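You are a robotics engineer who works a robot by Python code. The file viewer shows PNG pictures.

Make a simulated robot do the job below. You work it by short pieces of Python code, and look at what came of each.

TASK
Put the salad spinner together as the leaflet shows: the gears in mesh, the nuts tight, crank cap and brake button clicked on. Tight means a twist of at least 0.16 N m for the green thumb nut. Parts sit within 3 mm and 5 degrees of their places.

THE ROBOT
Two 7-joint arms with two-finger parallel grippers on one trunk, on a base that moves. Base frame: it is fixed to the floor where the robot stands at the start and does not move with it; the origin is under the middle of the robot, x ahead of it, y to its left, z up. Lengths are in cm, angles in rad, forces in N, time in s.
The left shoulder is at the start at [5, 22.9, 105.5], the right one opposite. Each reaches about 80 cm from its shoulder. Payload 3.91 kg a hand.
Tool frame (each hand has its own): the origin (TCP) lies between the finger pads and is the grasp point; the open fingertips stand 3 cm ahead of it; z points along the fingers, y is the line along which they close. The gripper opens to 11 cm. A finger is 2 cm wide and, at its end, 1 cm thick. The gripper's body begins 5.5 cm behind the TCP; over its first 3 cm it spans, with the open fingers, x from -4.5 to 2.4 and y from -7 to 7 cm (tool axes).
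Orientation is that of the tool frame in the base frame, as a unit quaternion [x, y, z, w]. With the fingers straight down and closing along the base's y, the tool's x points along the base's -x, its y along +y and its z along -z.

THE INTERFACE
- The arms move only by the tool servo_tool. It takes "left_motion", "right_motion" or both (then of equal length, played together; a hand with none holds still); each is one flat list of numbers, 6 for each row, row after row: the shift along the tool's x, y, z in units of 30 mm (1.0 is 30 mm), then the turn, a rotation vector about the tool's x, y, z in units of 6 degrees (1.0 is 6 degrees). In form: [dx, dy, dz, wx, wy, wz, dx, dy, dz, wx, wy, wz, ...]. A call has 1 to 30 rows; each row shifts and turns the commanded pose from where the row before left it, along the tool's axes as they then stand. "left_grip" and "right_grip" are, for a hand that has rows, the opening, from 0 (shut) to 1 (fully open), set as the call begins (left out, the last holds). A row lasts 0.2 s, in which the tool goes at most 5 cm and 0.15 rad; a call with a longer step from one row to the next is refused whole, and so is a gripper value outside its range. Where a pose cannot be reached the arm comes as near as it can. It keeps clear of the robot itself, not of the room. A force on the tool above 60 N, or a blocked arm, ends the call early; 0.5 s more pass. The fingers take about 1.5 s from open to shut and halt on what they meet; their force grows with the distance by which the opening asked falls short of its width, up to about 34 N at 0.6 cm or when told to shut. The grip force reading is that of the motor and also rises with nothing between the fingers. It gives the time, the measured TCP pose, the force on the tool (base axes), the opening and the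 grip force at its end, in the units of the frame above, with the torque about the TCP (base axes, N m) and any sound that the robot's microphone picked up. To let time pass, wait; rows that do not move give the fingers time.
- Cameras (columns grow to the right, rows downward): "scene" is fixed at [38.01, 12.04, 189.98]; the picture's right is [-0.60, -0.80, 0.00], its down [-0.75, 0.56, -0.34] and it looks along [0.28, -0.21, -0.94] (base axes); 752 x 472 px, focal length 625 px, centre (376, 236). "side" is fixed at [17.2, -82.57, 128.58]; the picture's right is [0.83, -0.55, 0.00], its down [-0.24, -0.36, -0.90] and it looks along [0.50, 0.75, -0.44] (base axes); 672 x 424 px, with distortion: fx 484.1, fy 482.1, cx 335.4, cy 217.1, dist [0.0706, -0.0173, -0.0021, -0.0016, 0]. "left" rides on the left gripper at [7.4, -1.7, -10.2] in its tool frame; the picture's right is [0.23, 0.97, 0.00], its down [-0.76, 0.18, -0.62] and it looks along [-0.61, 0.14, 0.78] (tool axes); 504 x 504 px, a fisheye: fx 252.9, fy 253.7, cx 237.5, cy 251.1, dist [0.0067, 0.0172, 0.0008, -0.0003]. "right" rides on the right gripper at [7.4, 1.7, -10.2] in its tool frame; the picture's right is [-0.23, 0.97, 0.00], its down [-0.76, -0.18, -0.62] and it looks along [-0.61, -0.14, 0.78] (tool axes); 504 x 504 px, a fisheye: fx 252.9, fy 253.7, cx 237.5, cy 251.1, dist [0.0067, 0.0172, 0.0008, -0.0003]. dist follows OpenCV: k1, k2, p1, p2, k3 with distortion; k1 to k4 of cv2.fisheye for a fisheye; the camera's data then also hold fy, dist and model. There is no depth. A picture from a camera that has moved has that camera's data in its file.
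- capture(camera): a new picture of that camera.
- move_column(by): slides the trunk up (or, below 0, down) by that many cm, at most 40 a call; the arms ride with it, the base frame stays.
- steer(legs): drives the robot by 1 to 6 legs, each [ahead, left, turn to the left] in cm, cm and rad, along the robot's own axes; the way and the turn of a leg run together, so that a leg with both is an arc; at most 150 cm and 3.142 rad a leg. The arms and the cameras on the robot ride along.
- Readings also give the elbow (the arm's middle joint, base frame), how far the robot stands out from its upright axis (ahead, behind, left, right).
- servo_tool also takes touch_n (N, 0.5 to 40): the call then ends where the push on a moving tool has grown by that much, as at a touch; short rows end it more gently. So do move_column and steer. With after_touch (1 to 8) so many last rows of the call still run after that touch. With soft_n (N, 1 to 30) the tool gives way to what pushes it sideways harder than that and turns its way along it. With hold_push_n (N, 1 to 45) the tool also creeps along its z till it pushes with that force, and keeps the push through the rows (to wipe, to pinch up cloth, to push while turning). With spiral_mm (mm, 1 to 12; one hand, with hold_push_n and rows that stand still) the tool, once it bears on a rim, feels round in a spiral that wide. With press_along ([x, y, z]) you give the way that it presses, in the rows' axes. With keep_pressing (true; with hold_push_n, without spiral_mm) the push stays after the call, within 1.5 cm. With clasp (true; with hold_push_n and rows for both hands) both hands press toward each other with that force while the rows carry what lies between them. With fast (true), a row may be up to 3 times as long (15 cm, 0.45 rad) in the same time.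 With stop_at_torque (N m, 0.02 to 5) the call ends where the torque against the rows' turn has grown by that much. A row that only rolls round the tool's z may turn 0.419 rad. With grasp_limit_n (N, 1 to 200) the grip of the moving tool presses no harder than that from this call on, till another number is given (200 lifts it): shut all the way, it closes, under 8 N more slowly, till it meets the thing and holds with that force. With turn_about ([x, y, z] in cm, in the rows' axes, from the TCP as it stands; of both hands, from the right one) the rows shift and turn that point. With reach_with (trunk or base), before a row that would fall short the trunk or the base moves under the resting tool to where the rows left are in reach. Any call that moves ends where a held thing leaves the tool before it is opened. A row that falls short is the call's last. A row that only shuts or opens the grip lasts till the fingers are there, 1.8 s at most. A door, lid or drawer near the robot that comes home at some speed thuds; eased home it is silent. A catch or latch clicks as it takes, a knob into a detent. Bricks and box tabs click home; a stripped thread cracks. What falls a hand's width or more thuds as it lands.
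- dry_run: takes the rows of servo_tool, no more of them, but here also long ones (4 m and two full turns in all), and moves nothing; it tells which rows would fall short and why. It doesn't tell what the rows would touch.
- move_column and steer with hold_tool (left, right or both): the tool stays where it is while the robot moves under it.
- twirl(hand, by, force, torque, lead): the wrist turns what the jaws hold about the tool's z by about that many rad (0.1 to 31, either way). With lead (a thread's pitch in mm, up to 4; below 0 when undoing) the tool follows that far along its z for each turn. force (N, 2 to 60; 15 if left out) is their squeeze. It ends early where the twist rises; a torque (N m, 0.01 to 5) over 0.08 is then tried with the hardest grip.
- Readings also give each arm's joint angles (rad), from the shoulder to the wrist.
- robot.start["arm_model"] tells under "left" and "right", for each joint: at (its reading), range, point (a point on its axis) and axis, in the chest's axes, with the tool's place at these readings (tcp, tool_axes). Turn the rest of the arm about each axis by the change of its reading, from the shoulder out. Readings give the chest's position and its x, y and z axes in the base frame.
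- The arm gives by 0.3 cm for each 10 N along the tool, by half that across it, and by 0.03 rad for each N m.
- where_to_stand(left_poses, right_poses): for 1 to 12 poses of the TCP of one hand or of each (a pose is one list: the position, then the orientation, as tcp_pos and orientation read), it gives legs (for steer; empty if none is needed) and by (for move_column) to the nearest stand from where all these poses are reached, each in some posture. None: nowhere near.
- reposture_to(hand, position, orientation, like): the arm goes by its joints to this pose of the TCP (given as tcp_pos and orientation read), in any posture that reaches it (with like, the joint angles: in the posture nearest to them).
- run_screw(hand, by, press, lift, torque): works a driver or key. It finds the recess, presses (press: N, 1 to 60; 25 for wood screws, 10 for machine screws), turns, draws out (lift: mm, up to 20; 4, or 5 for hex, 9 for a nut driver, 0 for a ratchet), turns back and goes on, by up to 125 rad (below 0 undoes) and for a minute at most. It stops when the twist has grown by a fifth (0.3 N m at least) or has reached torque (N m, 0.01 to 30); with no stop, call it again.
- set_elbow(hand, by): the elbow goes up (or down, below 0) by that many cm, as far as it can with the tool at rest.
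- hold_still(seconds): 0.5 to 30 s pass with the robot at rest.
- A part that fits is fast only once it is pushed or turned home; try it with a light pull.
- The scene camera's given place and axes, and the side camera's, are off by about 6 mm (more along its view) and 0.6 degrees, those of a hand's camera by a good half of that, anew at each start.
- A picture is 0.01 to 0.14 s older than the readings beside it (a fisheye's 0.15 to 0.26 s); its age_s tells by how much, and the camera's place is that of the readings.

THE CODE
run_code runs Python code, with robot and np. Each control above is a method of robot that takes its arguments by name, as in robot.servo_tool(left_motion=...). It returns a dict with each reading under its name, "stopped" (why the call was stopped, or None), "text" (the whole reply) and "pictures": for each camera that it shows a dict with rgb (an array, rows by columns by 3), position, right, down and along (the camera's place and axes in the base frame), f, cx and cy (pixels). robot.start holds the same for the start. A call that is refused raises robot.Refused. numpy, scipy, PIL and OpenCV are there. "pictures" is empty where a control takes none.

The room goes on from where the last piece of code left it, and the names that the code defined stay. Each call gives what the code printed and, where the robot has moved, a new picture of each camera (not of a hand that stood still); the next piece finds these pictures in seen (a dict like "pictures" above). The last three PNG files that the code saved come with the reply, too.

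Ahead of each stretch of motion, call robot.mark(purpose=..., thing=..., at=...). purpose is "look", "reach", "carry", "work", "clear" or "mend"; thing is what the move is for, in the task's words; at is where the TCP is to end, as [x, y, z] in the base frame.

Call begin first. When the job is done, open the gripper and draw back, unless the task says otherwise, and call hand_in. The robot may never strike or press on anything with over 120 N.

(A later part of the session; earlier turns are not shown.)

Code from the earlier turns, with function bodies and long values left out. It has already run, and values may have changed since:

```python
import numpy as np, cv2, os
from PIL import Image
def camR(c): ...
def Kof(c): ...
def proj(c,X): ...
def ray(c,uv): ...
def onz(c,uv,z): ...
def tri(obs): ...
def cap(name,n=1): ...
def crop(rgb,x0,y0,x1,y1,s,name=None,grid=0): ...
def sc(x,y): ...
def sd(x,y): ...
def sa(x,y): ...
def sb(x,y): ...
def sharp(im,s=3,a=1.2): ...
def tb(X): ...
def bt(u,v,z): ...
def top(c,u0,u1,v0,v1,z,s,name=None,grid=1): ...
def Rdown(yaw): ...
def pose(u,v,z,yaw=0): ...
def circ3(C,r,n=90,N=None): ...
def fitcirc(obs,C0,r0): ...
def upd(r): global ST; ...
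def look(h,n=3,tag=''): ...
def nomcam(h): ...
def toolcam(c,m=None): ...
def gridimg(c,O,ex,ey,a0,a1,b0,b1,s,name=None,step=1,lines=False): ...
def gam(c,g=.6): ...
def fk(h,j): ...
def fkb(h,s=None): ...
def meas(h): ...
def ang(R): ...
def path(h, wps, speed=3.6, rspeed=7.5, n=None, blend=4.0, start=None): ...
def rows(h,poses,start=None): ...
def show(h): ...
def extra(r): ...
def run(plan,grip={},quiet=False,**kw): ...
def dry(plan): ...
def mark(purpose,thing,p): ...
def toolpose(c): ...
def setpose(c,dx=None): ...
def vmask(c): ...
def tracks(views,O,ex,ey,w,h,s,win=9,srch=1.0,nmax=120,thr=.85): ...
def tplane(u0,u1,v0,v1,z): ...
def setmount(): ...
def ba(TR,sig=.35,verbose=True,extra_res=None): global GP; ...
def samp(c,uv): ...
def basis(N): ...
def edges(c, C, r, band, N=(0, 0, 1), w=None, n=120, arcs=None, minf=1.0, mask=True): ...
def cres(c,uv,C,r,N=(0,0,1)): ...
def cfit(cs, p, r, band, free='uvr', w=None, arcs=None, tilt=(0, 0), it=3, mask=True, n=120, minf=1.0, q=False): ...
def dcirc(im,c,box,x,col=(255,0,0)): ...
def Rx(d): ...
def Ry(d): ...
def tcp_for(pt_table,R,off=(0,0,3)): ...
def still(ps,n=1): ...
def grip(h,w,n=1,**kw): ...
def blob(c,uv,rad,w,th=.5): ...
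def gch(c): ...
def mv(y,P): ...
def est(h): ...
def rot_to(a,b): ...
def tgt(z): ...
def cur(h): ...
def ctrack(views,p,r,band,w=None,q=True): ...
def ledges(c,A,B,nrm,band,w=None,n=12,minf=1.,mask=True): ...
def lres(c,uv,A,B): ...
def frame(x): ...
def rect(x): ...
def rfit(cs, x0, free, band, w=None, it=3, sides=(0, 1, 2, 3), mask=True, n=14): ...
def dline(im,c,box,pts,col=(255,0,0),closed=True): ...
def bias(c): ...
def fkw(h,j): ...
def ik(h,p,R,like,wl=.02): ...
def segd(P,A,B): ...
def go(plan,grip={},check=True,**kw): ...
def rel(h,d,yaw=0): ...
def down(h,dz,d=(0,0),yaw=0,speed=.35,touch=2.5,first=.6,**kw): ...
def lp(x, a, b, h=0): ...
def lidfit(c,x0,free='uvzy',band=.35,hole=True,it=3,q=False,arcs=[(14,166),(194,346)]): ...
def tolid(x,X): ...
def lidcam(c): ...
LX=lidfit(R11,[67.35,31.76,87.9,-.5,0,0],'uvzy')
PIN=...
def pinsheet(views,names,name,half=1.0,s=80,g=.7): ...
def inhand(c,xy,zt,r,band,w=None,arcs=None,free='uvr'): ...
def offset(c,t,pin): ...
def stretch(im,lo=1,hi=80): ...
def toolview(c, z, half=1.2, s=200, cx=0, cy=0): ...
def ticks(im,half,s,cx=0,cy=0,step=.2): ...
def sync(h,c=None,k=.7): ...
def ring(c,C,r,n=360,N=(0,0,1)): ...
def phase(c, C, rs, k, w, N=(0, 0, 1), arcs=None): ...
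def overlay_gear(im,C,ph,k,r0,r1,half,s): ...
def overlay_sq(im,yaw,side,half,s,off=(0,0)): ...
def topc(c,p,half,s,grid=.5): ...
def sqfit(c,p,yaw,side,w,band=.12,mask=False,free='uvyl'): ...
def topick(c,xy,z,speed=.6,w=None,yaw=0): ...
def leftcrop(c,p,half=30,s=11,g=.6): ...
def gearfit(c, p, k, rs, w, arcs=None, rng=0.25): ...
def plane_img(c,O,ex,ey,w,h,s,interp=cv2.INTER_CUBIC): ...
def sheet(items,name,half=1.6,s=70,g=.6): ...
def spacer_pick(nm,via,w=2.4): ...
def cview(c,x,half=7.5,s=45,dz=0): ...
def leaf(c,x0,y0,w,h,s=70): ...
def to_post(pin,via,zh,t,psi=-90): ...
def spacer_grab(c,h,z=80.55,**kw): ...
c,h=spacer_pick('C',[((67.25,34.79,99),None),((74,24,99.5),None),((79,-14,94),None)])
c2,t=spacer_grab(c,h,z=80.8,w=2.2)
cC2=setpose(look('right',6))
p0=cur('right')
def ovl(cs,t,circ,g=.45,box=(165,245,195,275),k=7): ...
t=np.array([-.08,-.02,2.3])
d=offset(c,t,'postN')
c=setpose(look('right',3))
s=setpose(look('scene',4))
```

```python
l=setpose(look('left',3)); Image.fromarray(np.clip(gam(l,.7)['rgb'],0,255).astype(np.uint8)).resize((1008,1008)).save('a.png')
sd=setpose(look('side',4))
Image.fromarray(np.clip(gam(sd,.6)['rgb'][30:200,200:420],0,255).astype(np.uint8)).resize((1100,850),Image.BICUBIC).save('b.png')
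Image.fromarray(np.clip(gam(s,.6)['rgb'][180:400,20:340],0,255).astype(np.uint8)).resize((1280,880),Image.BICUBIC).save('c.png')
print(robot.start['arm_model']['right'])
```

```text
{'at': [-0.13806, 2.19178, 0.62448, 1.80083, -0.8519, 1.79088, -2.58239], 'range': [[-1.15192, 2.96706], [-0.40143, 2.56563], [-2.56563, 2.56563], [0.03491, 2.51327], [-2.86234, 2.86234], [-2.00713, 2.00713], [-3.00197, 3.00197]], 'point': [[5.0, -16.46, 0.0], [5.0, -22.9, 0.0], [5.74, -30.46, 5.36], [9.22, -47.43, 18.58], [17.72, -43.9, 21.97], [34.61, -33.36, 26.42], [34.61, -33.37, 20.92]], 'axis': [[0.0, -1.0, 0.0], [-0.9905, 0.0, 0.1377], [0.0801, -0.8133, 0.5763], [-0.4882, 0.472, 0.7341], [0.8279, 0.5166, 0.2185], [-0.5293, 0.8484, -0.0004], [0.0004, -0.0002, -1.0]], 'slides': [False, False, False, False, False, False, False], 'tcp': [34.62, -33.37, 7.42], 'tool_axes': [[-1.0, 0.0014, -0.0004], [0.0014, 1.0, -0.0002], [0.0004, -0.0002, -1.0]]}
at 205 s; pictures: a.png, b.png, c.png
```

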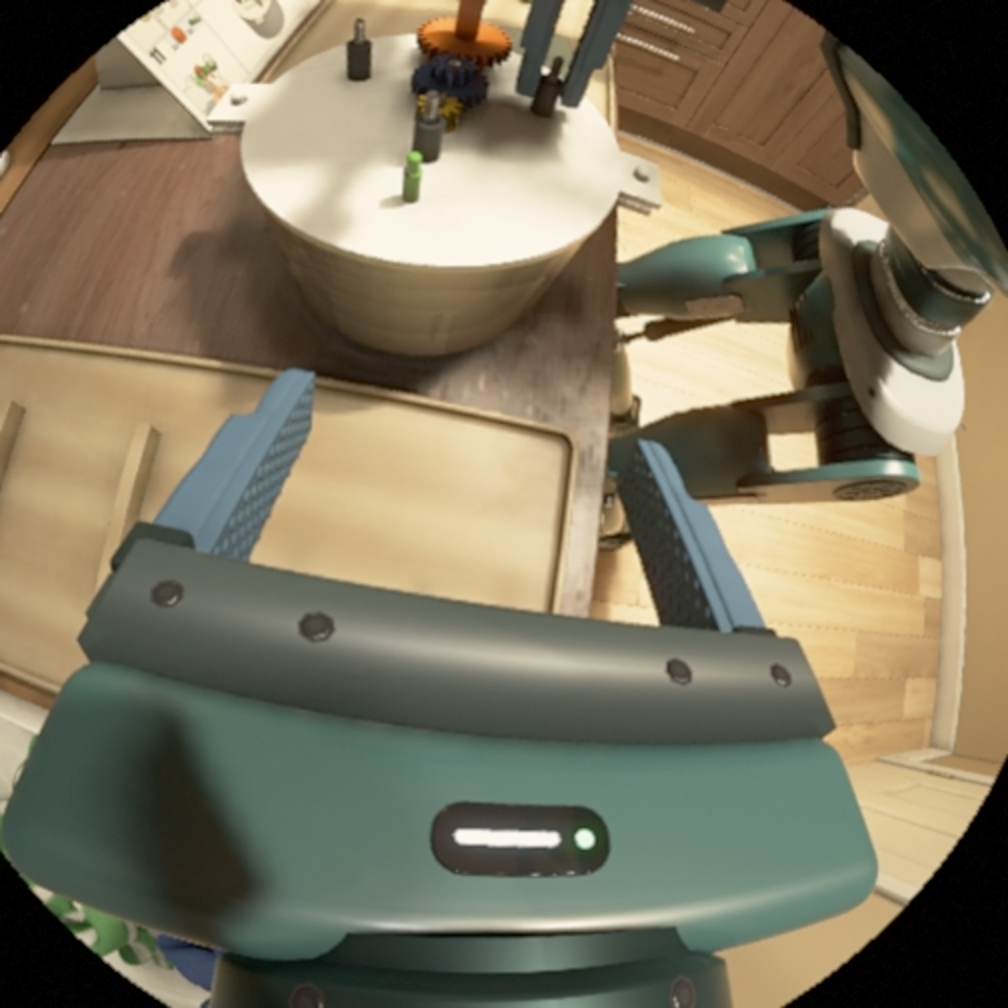

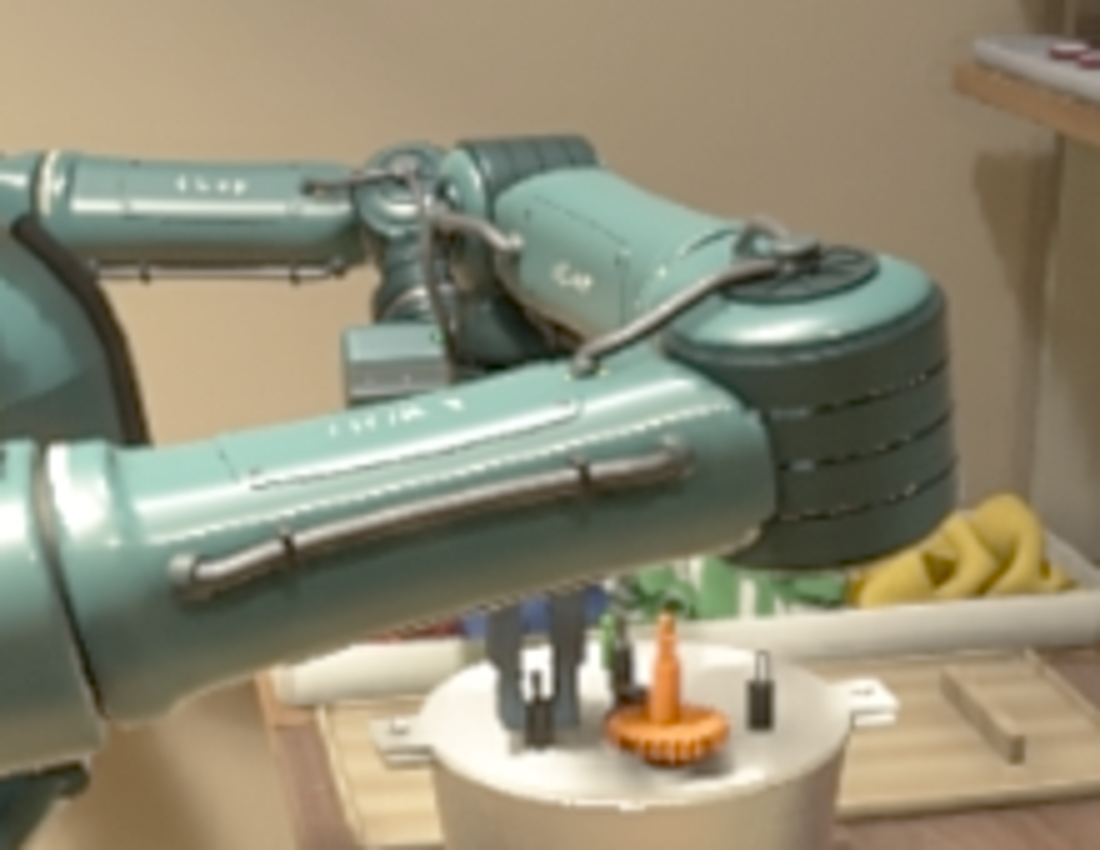

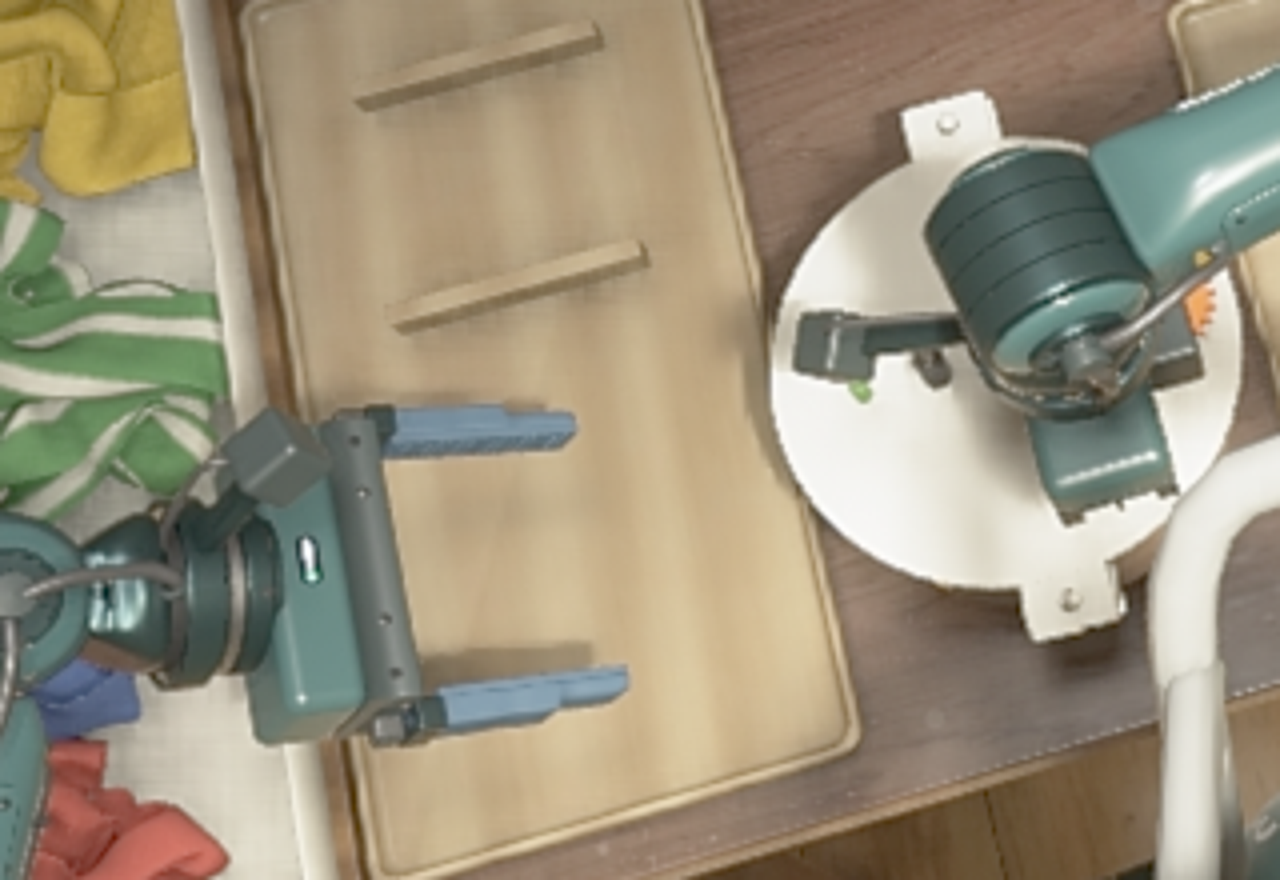

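```python
mark('clear','spacer',(62.0,28.57,96))
grip('right',2.3,quiet=True)
mark('reach','spring',(58.7,16.6,80.3))
go({'right':still(path('right',[((62.0,28.57,97.5),None),((58.7,16.6,95),Rdown(-85)),((58.7,16.6,82.8),Rdown(-85))],speed=3.9,blend=3),3)},{'right':2.3})
c=setpose(look('right',5)); sync('right',c)
Image.fromarray(topc(gam(c,.8),(58.7,16.6,78),2,150)).save('a.png')
Image.fromarray(topc(gam(c,.8),(65.8,14.6,77.6),4,75)).save('b.png')
```

```text
right cmd [58.7 16.6 82.8] -85.0 [0. 0.] | meas [58.75 16.57 82.63] -84.84 [0. 0.] | fk [58.75 16.57 82.73] -84.87 [ 0.02 -0.06] | F [0.5 0.3 0.3] T [-0.01 -0.01 -0.01] w 2.3 gf 0.1 j [1.525, 0.393, -1.662, 2.208, -1.67, 1.51, 0.155]
t 208.3 stopped None chest [ 29.84  20.17 105.33]
   > left_mean force: [-0.1, 0.28, 0.13]
   > right_mean force: [-0.23, -0.12, -0.04]
   > right joints allow a turn about the tool's z of: [2.793, -3.142]
at 208 s; pictures: scene, right, side, a.png, b.png
```

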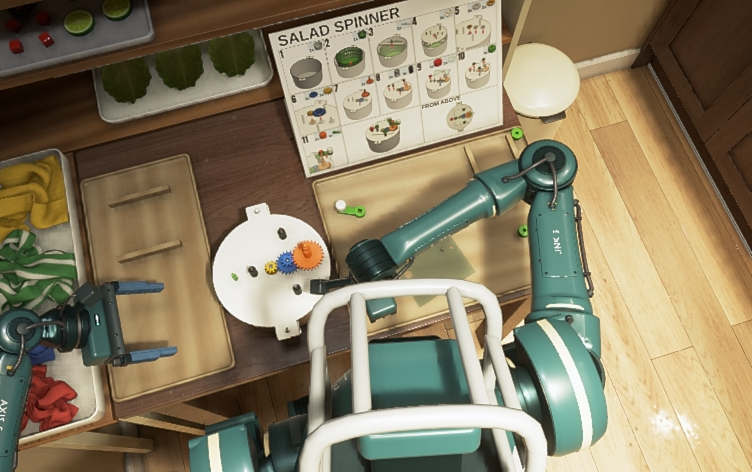

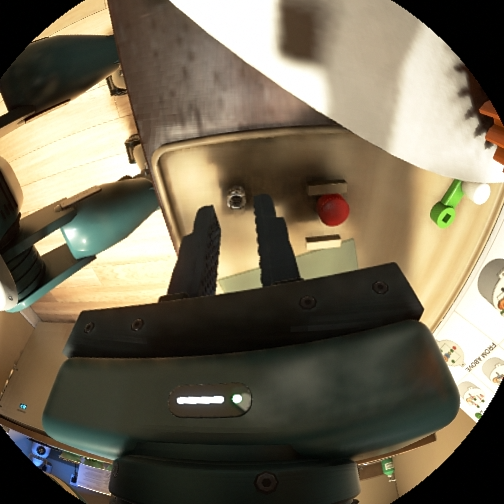

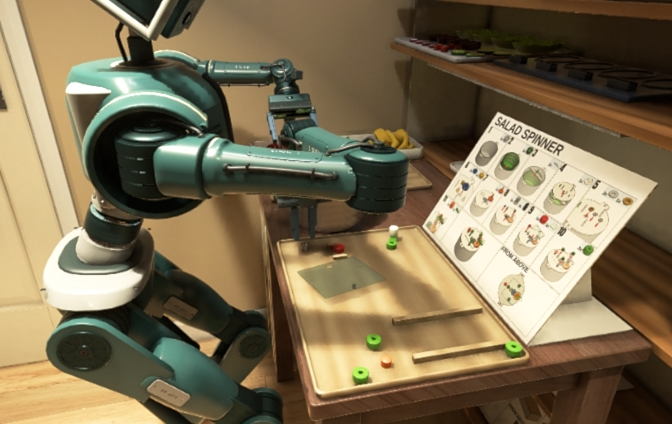

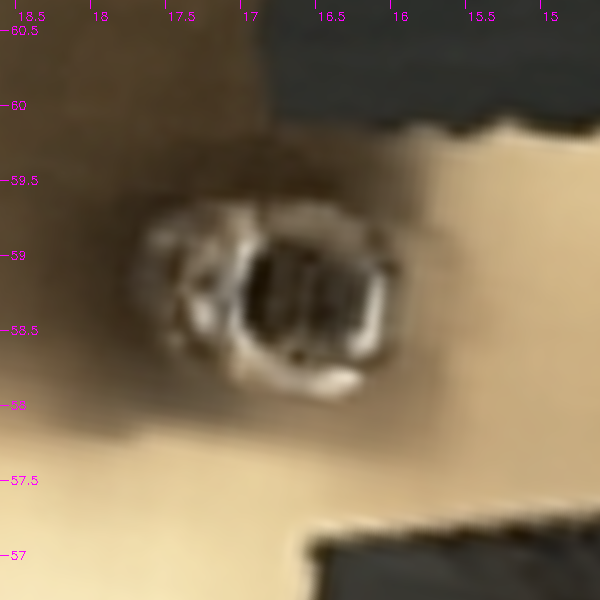

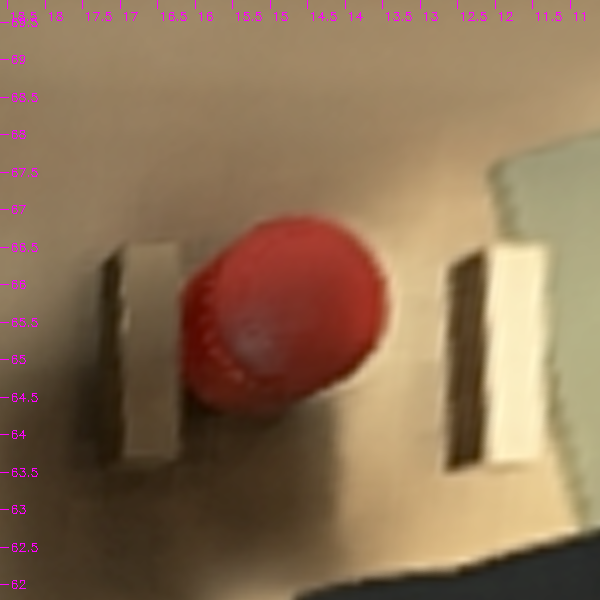

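```python
cS1=c
topick(c,(58.7,16.48),80.3,w=2.1)
r=grip('right',0,grasp_limit_n=6)
c2=setpose(look('right',6)); print(tb(c2['P']))
zb=tb(c2['P'])[2]-76.4
t=np.array([0,0,zb-1.6]); ovl([c2],t,((0,.6),(0,.42),(1.6,.6)),g=.7,box=(175,235,205,265),k=14)
```

```text
right cmd [58.69 16.48 80.34] -85.0 [0. 0.] | meas [58.8  16.5  80.47] -84.84 [-0.06 -0.1 ] | fk [58.67 16.46 80.37] -84.73 [ 0.04 -0.11] | F [-0.2  0.2  0.4] T [-0.04 -0.   -0.01] w 1.23 gf 5.0 j [1.482, 0.393, -1.71, 2.199, -1.74, 1.482, 0.152]
t 211.5 stopped None chest [ 29.84  20.17 105.33]
   > left_mean force: [0.12, -0.19, -0.1]
   > right_mean force: [-0.05, 0.04, -0.1]
   > right joints allow a turn about the tool's z of: [2.967, -3.142]
[58.69530622 16.48512885 80.42107246]
at 212 s; pictures: scene, right, side, a.png
```

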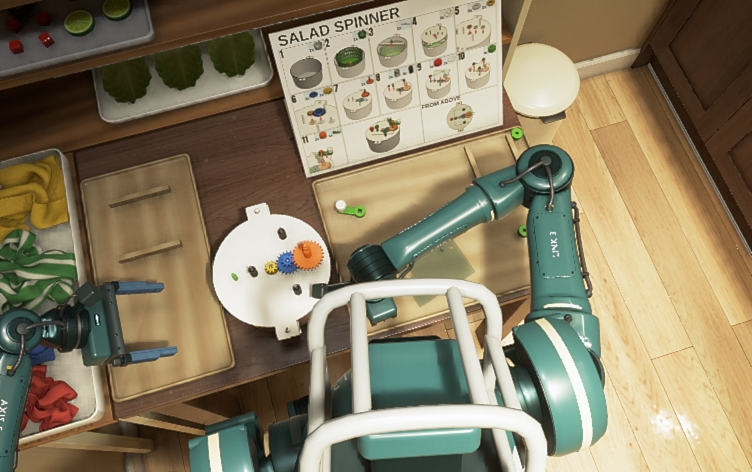

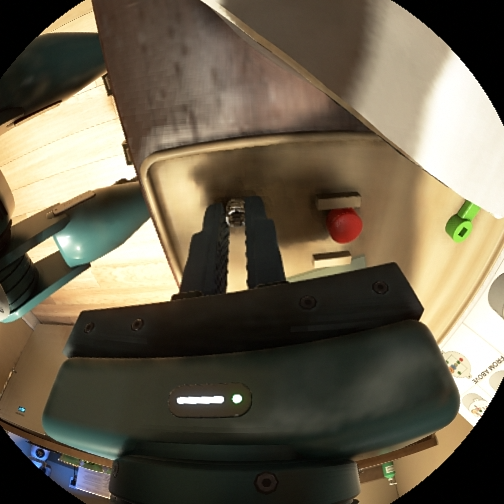

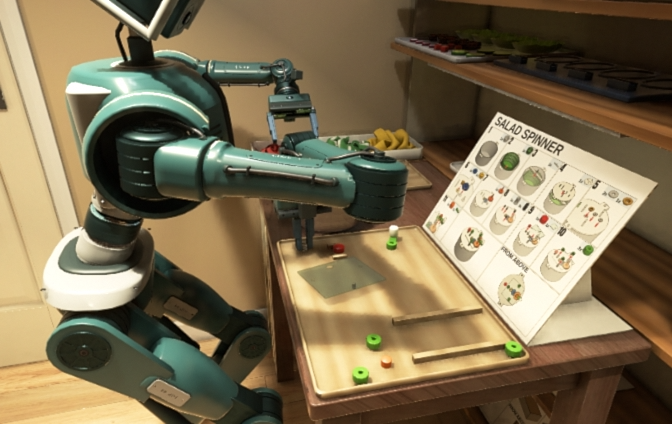

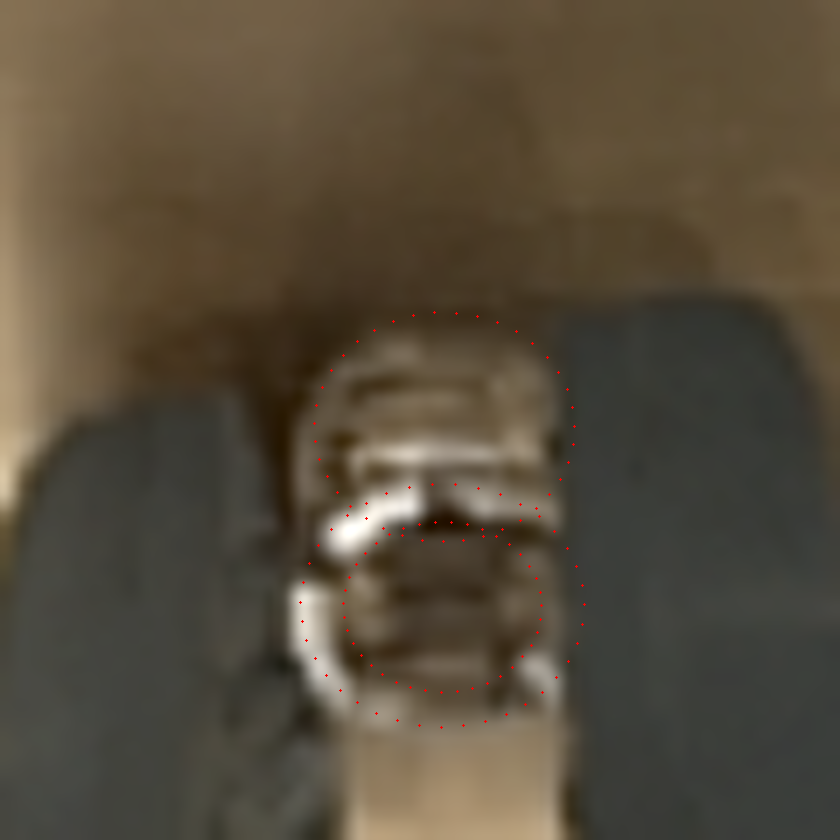

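```python
print(PIN)
cS2=c2
t=np.array([0,-.035,zb-1.6]); stem=[k for k in PIN if abs(PIN[k][0]+6.2)<.1][0]
mark('carry','spring',(67.25,37.82,91.8))
p0=cur('right')
c,d=to_post(stem,lambda A:[(p0+[0,0,15.5],None),((61,28,97.5),None),((66,36.5,97.2),None)],95.1,t)
ovl([c],t,((0,.6),(0,.42),(1.6,.6)),g=.7,box=(165,235,200,270),k=14)
l=setpose(look('left',4)); Image.fromarray(np.clip(gam(l,.7)['rgb'][0:140,130:290],0,255).astype(np.uint8)).resize((960,840),Image.BICUBIC).save('b.png')
```

```text
{'blue': (3.0, 0, 2.0), 'orange': (6.6, 0, 1.8), 'postL': (-3.0, 0, 3.65), 'postF': (3.3, 5.2, 3.65), 'postN': (3.3, -5.2, 3.65), 'green': (-6.2, 0, 2.6), 'shaft': (0, 0, 1.35)}
right cmd [67.34 37.82 95.1 ] -90.0 [0. 0.] | meas [67.31 37.77 95.21] -89.93 [-0.15  0.39] | fk [67.29 37.73 95.07] -89.94 [-0.27  0.37] | F [0.1 0.  0.6] T [-0.04  0.02 -0.03] w 1.23 gf 5.6 j [1.768, -0.293, -1.496, 1.197, -1.396, 1.649, -0.072]
t 215.0 stopped None chest [ 29.82  20.16 105.38]
   > left_mean force: [-0.01, 0.5, -0.08]
   > right_mean force: [-0.5, -0.17, -0.14]
   > right joints allow a turn about the tool's z of: [3.142, -2.793]
lid right [67.231 31.682 87.727] yaw -0.52 tilt [0. 0.] med 0.19 71 0 [8, 8, 8, 8]
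offset [ 0.032  0.077 -4.981]
at 215 s; pictures: scene, right, side, a.png, b.png
```

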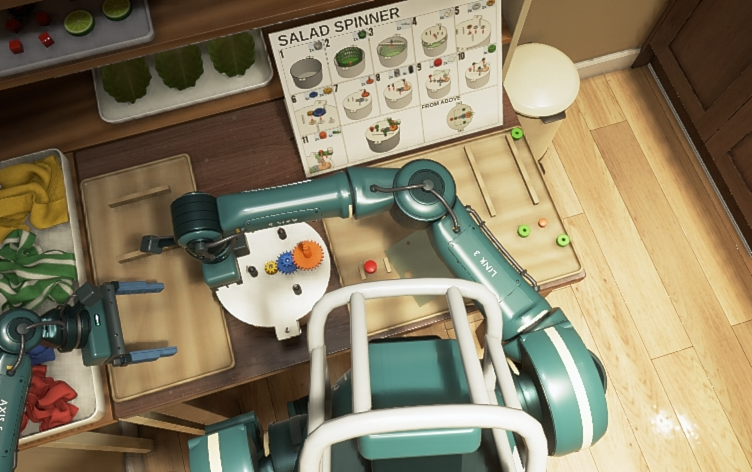

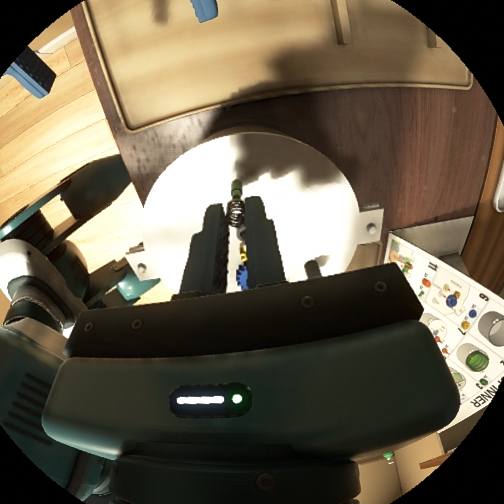

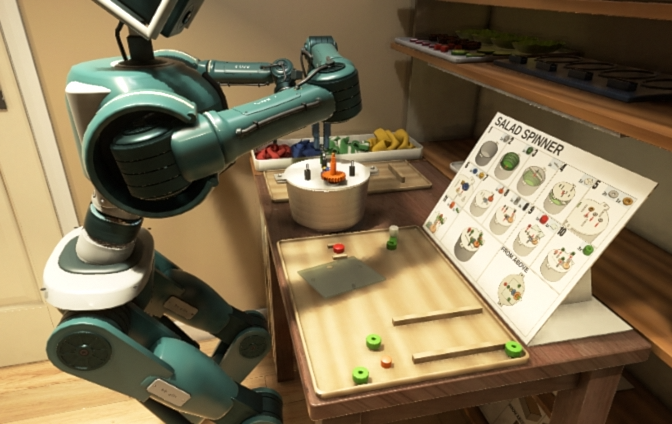

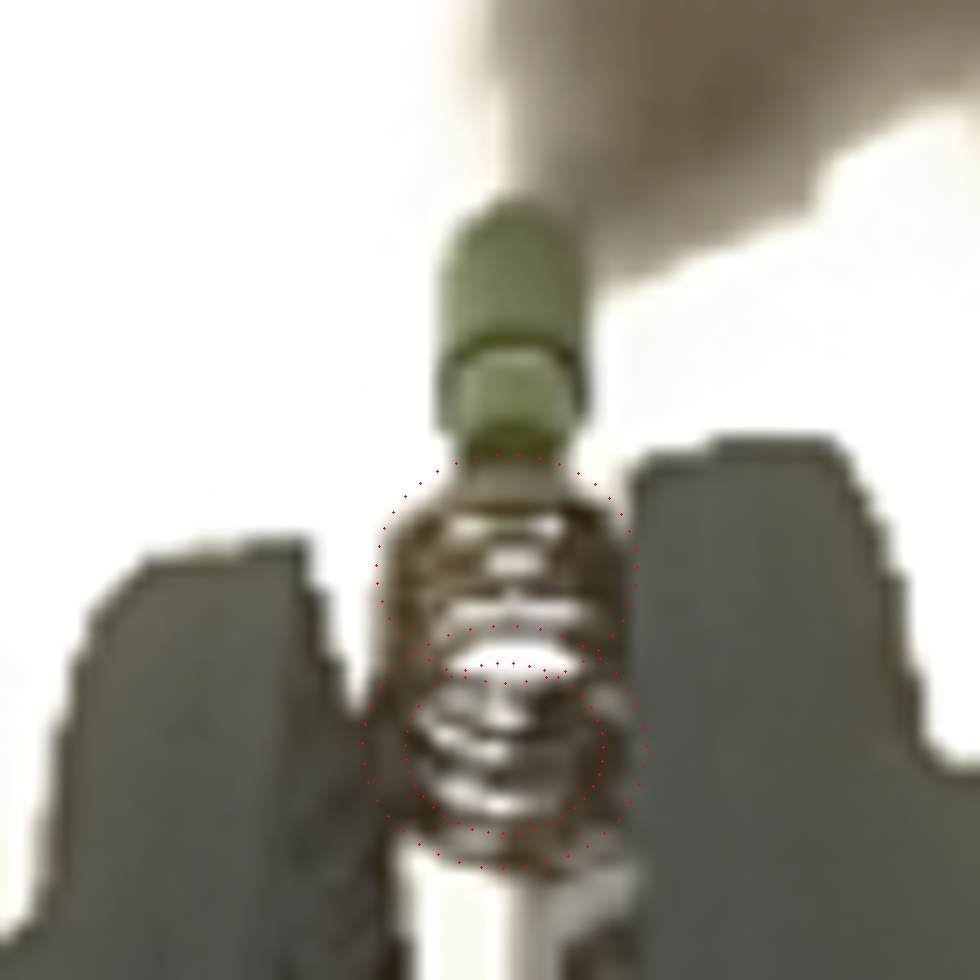

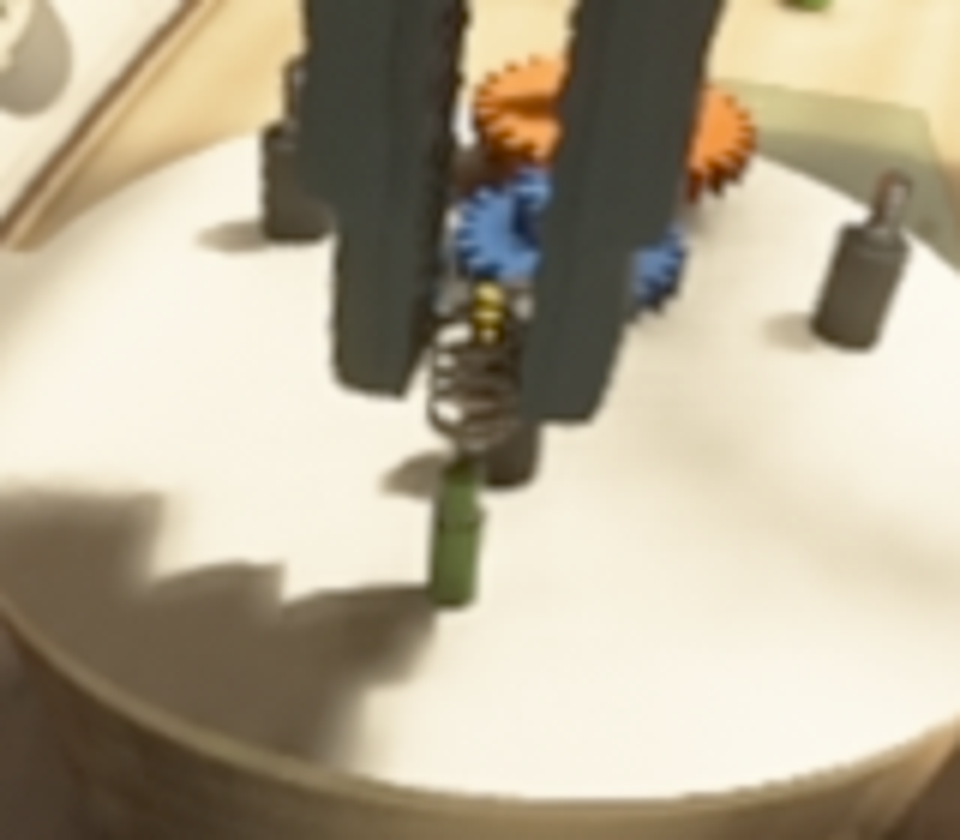

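```python
def ovw(cc,circs,box,k=10,g=.7):
    a=gam(cc,g)['rgb'][box[0]:box[1],box[2]:box[3]]; a=cv2.resize(np.clip(a,0,255).astype(np.uint8),None,fx=k,fy=k,interpolation=cv2.INTER_CUBIC)
    for C_,rr in circs:
        th=np.linspace(0,2*np.pi,40); P=np.asarray(C_)+np.c_[rr*np.cos(th),rr*np.sin(th),np.zeros(40)]
        q=(np.array([proj(cc,p) for p in P]).reshape(-1,2)-[box[2],box[0]]+.5)*k-.5
        for x_,y_ in q: cv2.circle(a,(int(round(x_)),int(round(y_))),1,(255,0,0),-1)
    return a
Image.fromarray(ovw(c,[(lp(c['lid'],-6.2,0,h_),r_) for h_,r_ in ((0,.4),(1.7,.4),(2.6,.3))],(165,235,200,270),14)).save('a.png')
```

```text
at 215 s; pictures: a.png
```

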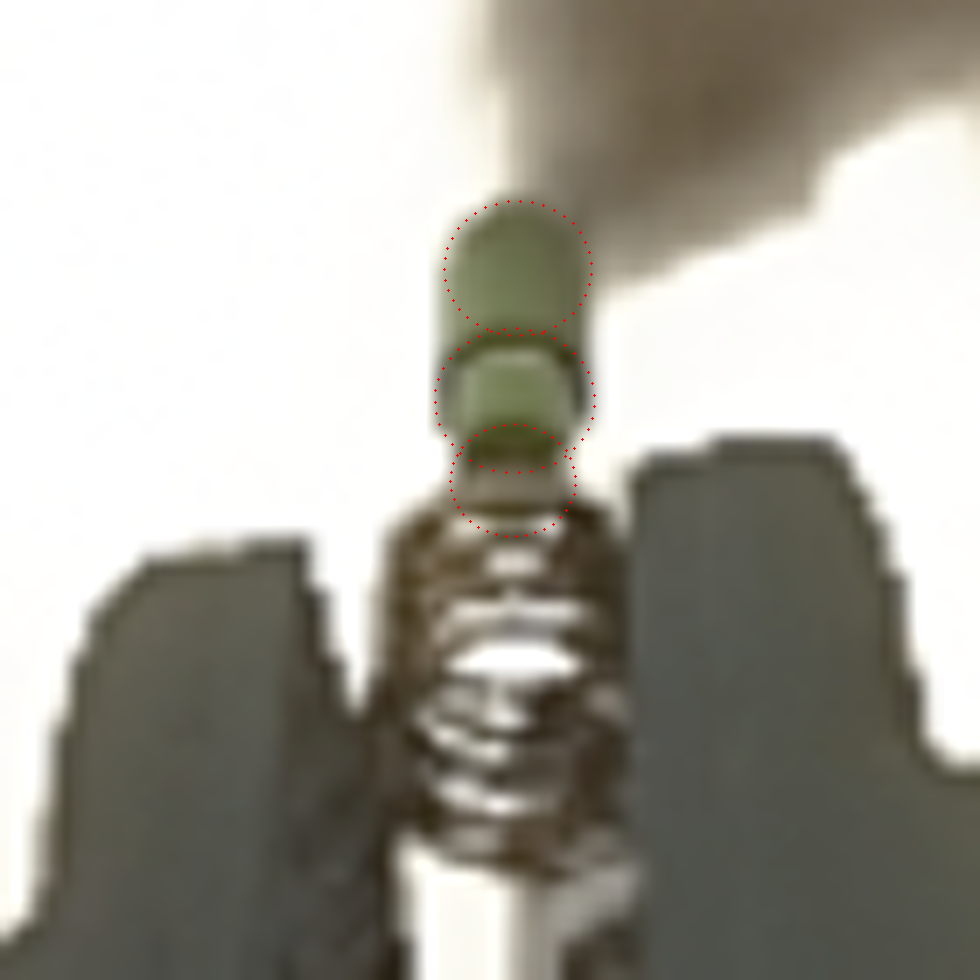

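```python
r=down('right',3.4,(0.02,0.11),speed=.3,touch=3,first=.25)
c=setpose(look('right',4)); lidfit(c,LX,hole=False); offset(c,t,'green')
ovl([c],t,((0,.6),(0,.42),(1.6,.6)),g=.7,box=(165,235,200,270),k=14)
l=setpose(look('left',4)); Image.fromarray(np.clip(gam(l,.7)['rgb'][0:140,130:290],0,255).astype(np.uint8)).resize((960,840),Image.BICUBIC).save('b.png')
```

```text
right cmd [67.36 37.93 93.41] -90.0 [0. 0.] | meas [67.21 37.75 93.41] -89.93 [-0.15  0.39] | fk [67.26 37.75 93.35] -89.95 [-0.2   0.36] | F [ 0.5 -0.5  0.6] T [-0.03  0.01 -0.01] w 1.22 gf 5.1 j [1.74, -0.29, -1.522, 1.215, -1.415, 1.621, -0.063]
t 217.6
   > right joints allow a turn about the tool's z of: [3.142, -2.793]
   > stopped in row 10 (right hand): the force on the tool changed by as much as was asked; the commanded pose now lies on the row's line, as far along as the tool got
lid right [67.164 31.684 87.705] yaw -0.6 tilt [0. 0.] med 0.18 74 0 [8, 8, 8, 0]
offset [ 0.047  0.075 -3.271]
at 218 s; pictures: scene, right, side, a.png, b.png
```

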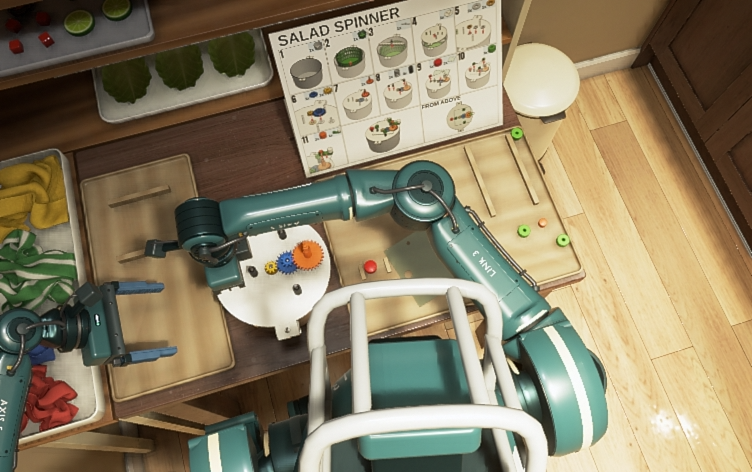

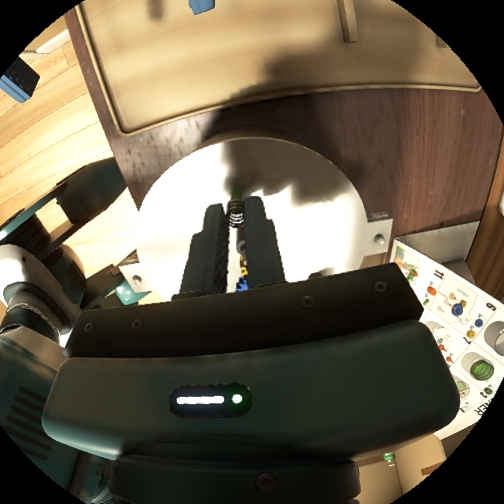

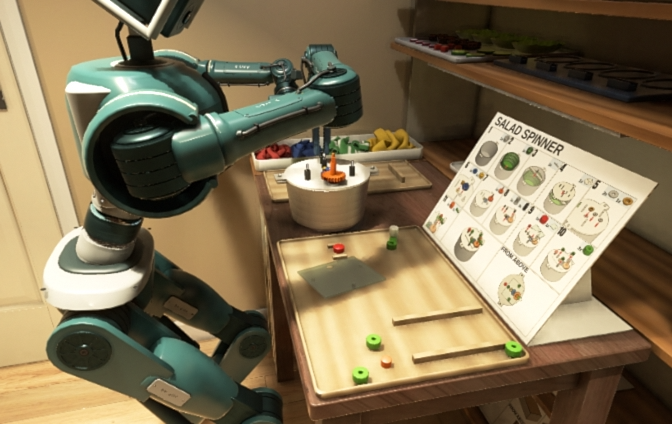

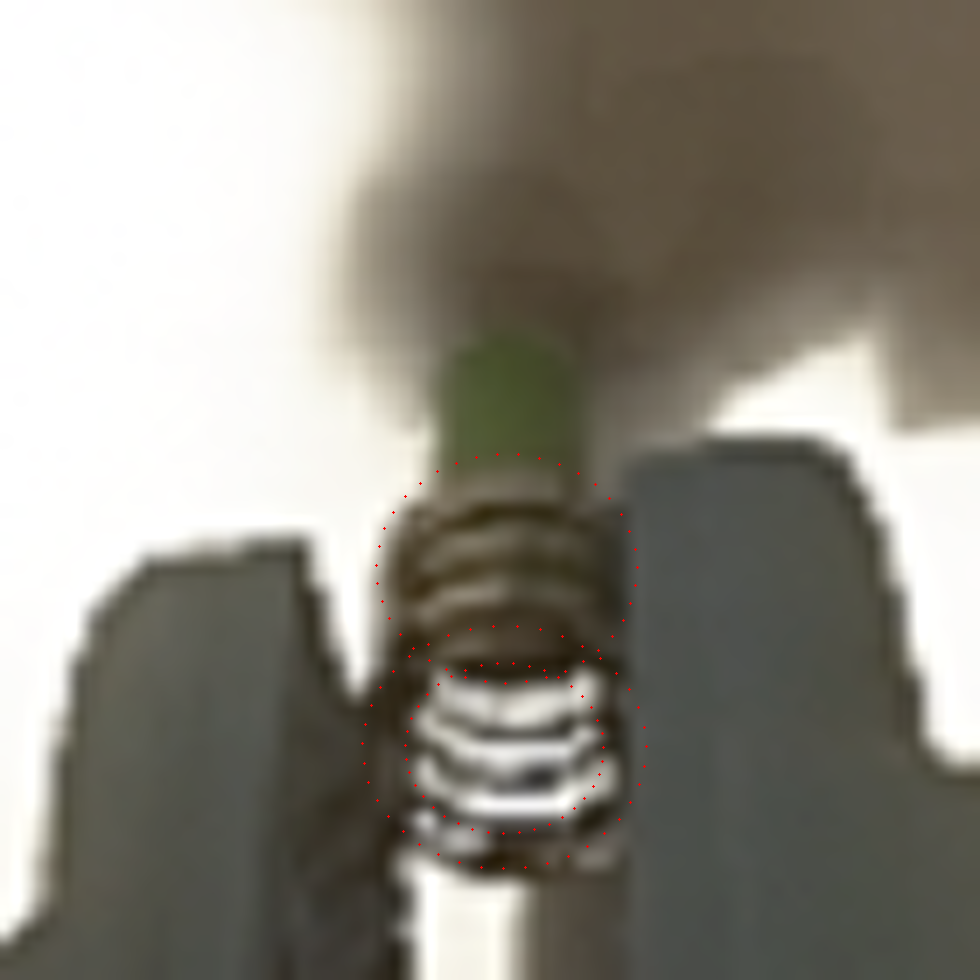

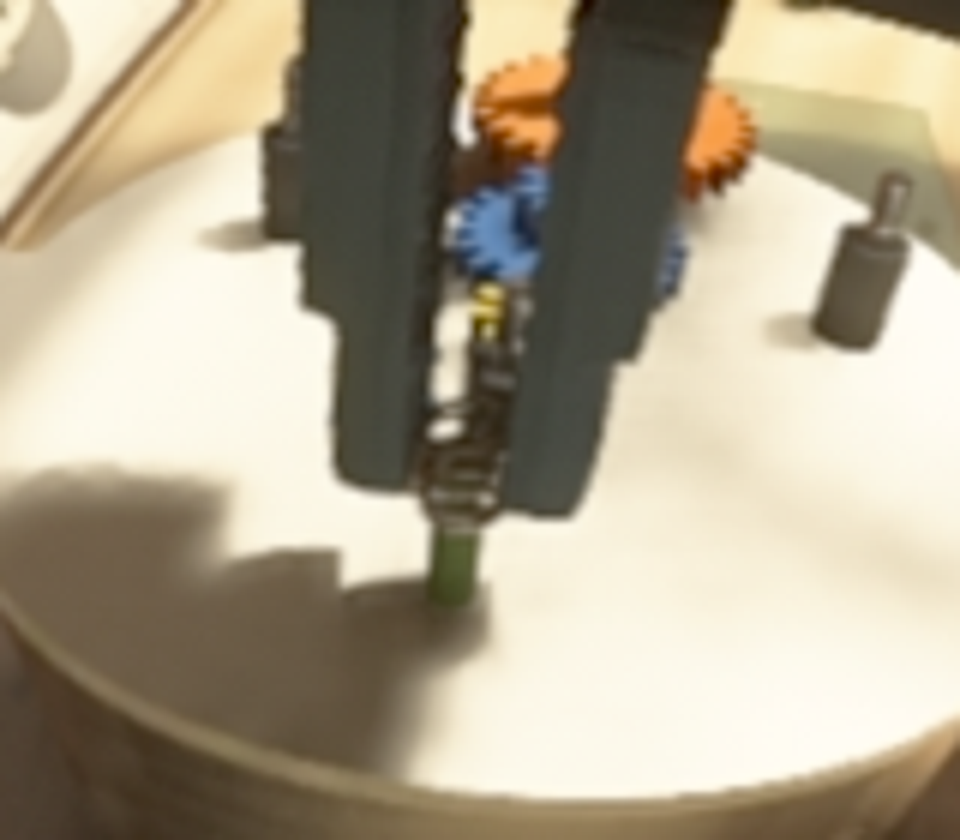

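```python
r=down('right',1.7,(0.025,0.12),speed=.2,touch=3,first=0.0)
c=setpose(look('right',4)); lidfit(c,LX,hole=False); offset(c,t,'green')
ovl([c],t,((0,.6),(0,.42),(1.6,.6)),g=.7,box=(165,235,200,270),k=14)
l=setpose(look('left',4)); Image.fromarray(np.clip(gam(l,.7)['rgb'][0:140,130:290],0,255).astype(np.uint8)).resize((960,840),Image.BICUBIC).save('b.png')
```

```text
right cmd [67.38 38.05 91.71] -90.0 [0. 0.] | meas [67.28 38.02 91.69] -89.93 [-0.15  0.39] | fk [67.23 37.95 91.71] -89.98 [-0.28  0.53] | F [0.2 0.3 1.1] T [-0.04 -0.   -0.03] w 1.22 gf 5.0 j [1.712, -0.293, -1.546, 1.22, -1.433, 1.593, -0.059]
t 220.1
   > right joints allow a turn about the tool's z of: [3.142, -2.793]
lid right [67.175 31.746 87.677] yaw -0.54 tilt [0. 0.] med 0.18 74 0 [8, 8, 0, 0]
offset [ 0.027 -0.074 -1.637]
at 220 s; pictures: scene, right, side, a.png, b.png
```

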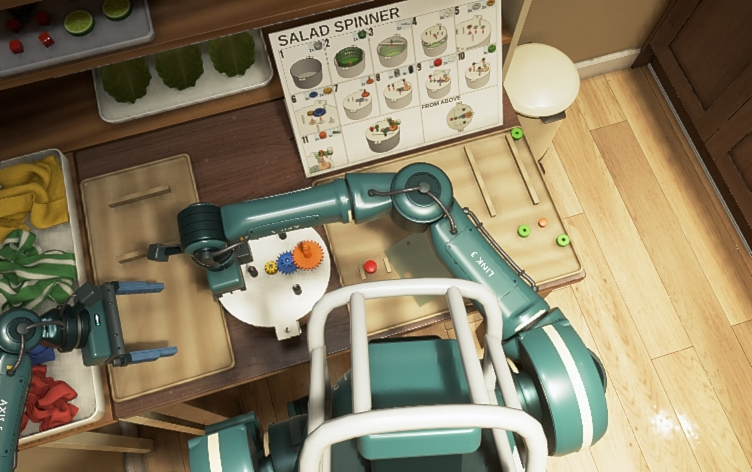

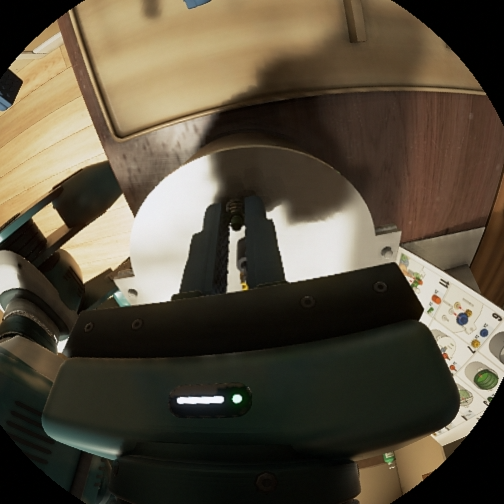

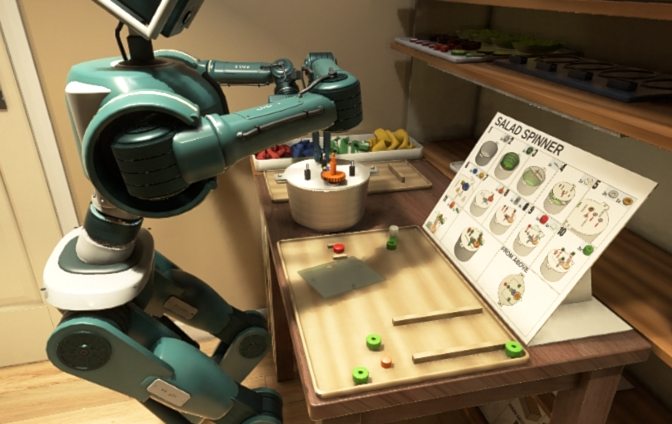

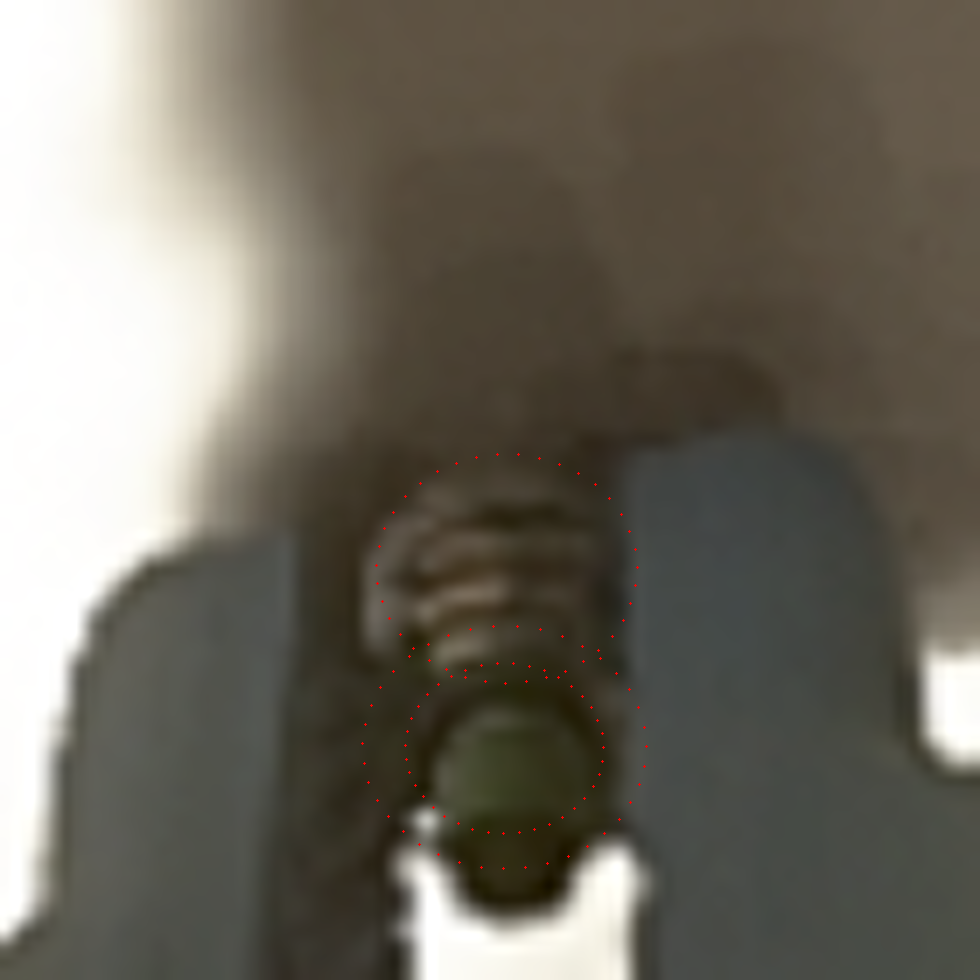

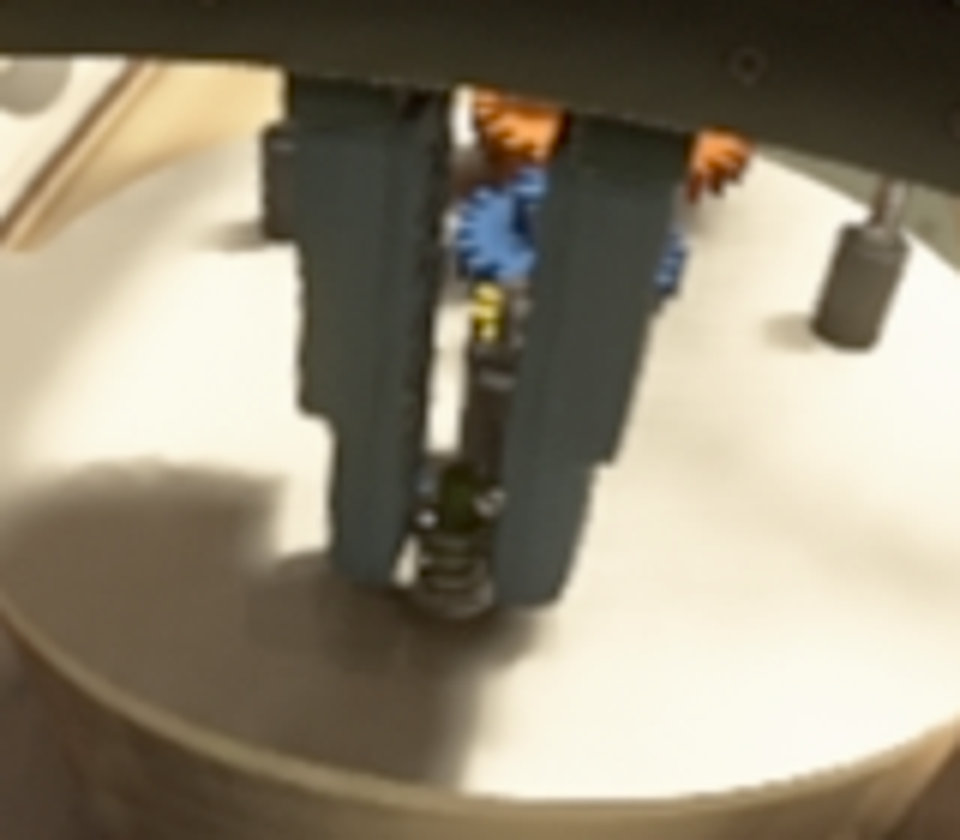

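```python
s=setpose(look('scene',6)); sd=setpose(look('side',6))
Image.fromarray(np.hstack([topc(gam(cc,.7),(65.7,14.6,77.7),2.5,80) for cc in (cS1,cS2,s,sd)])).save('a.png')
```

```text
at 220 s; pictures: a.png
```

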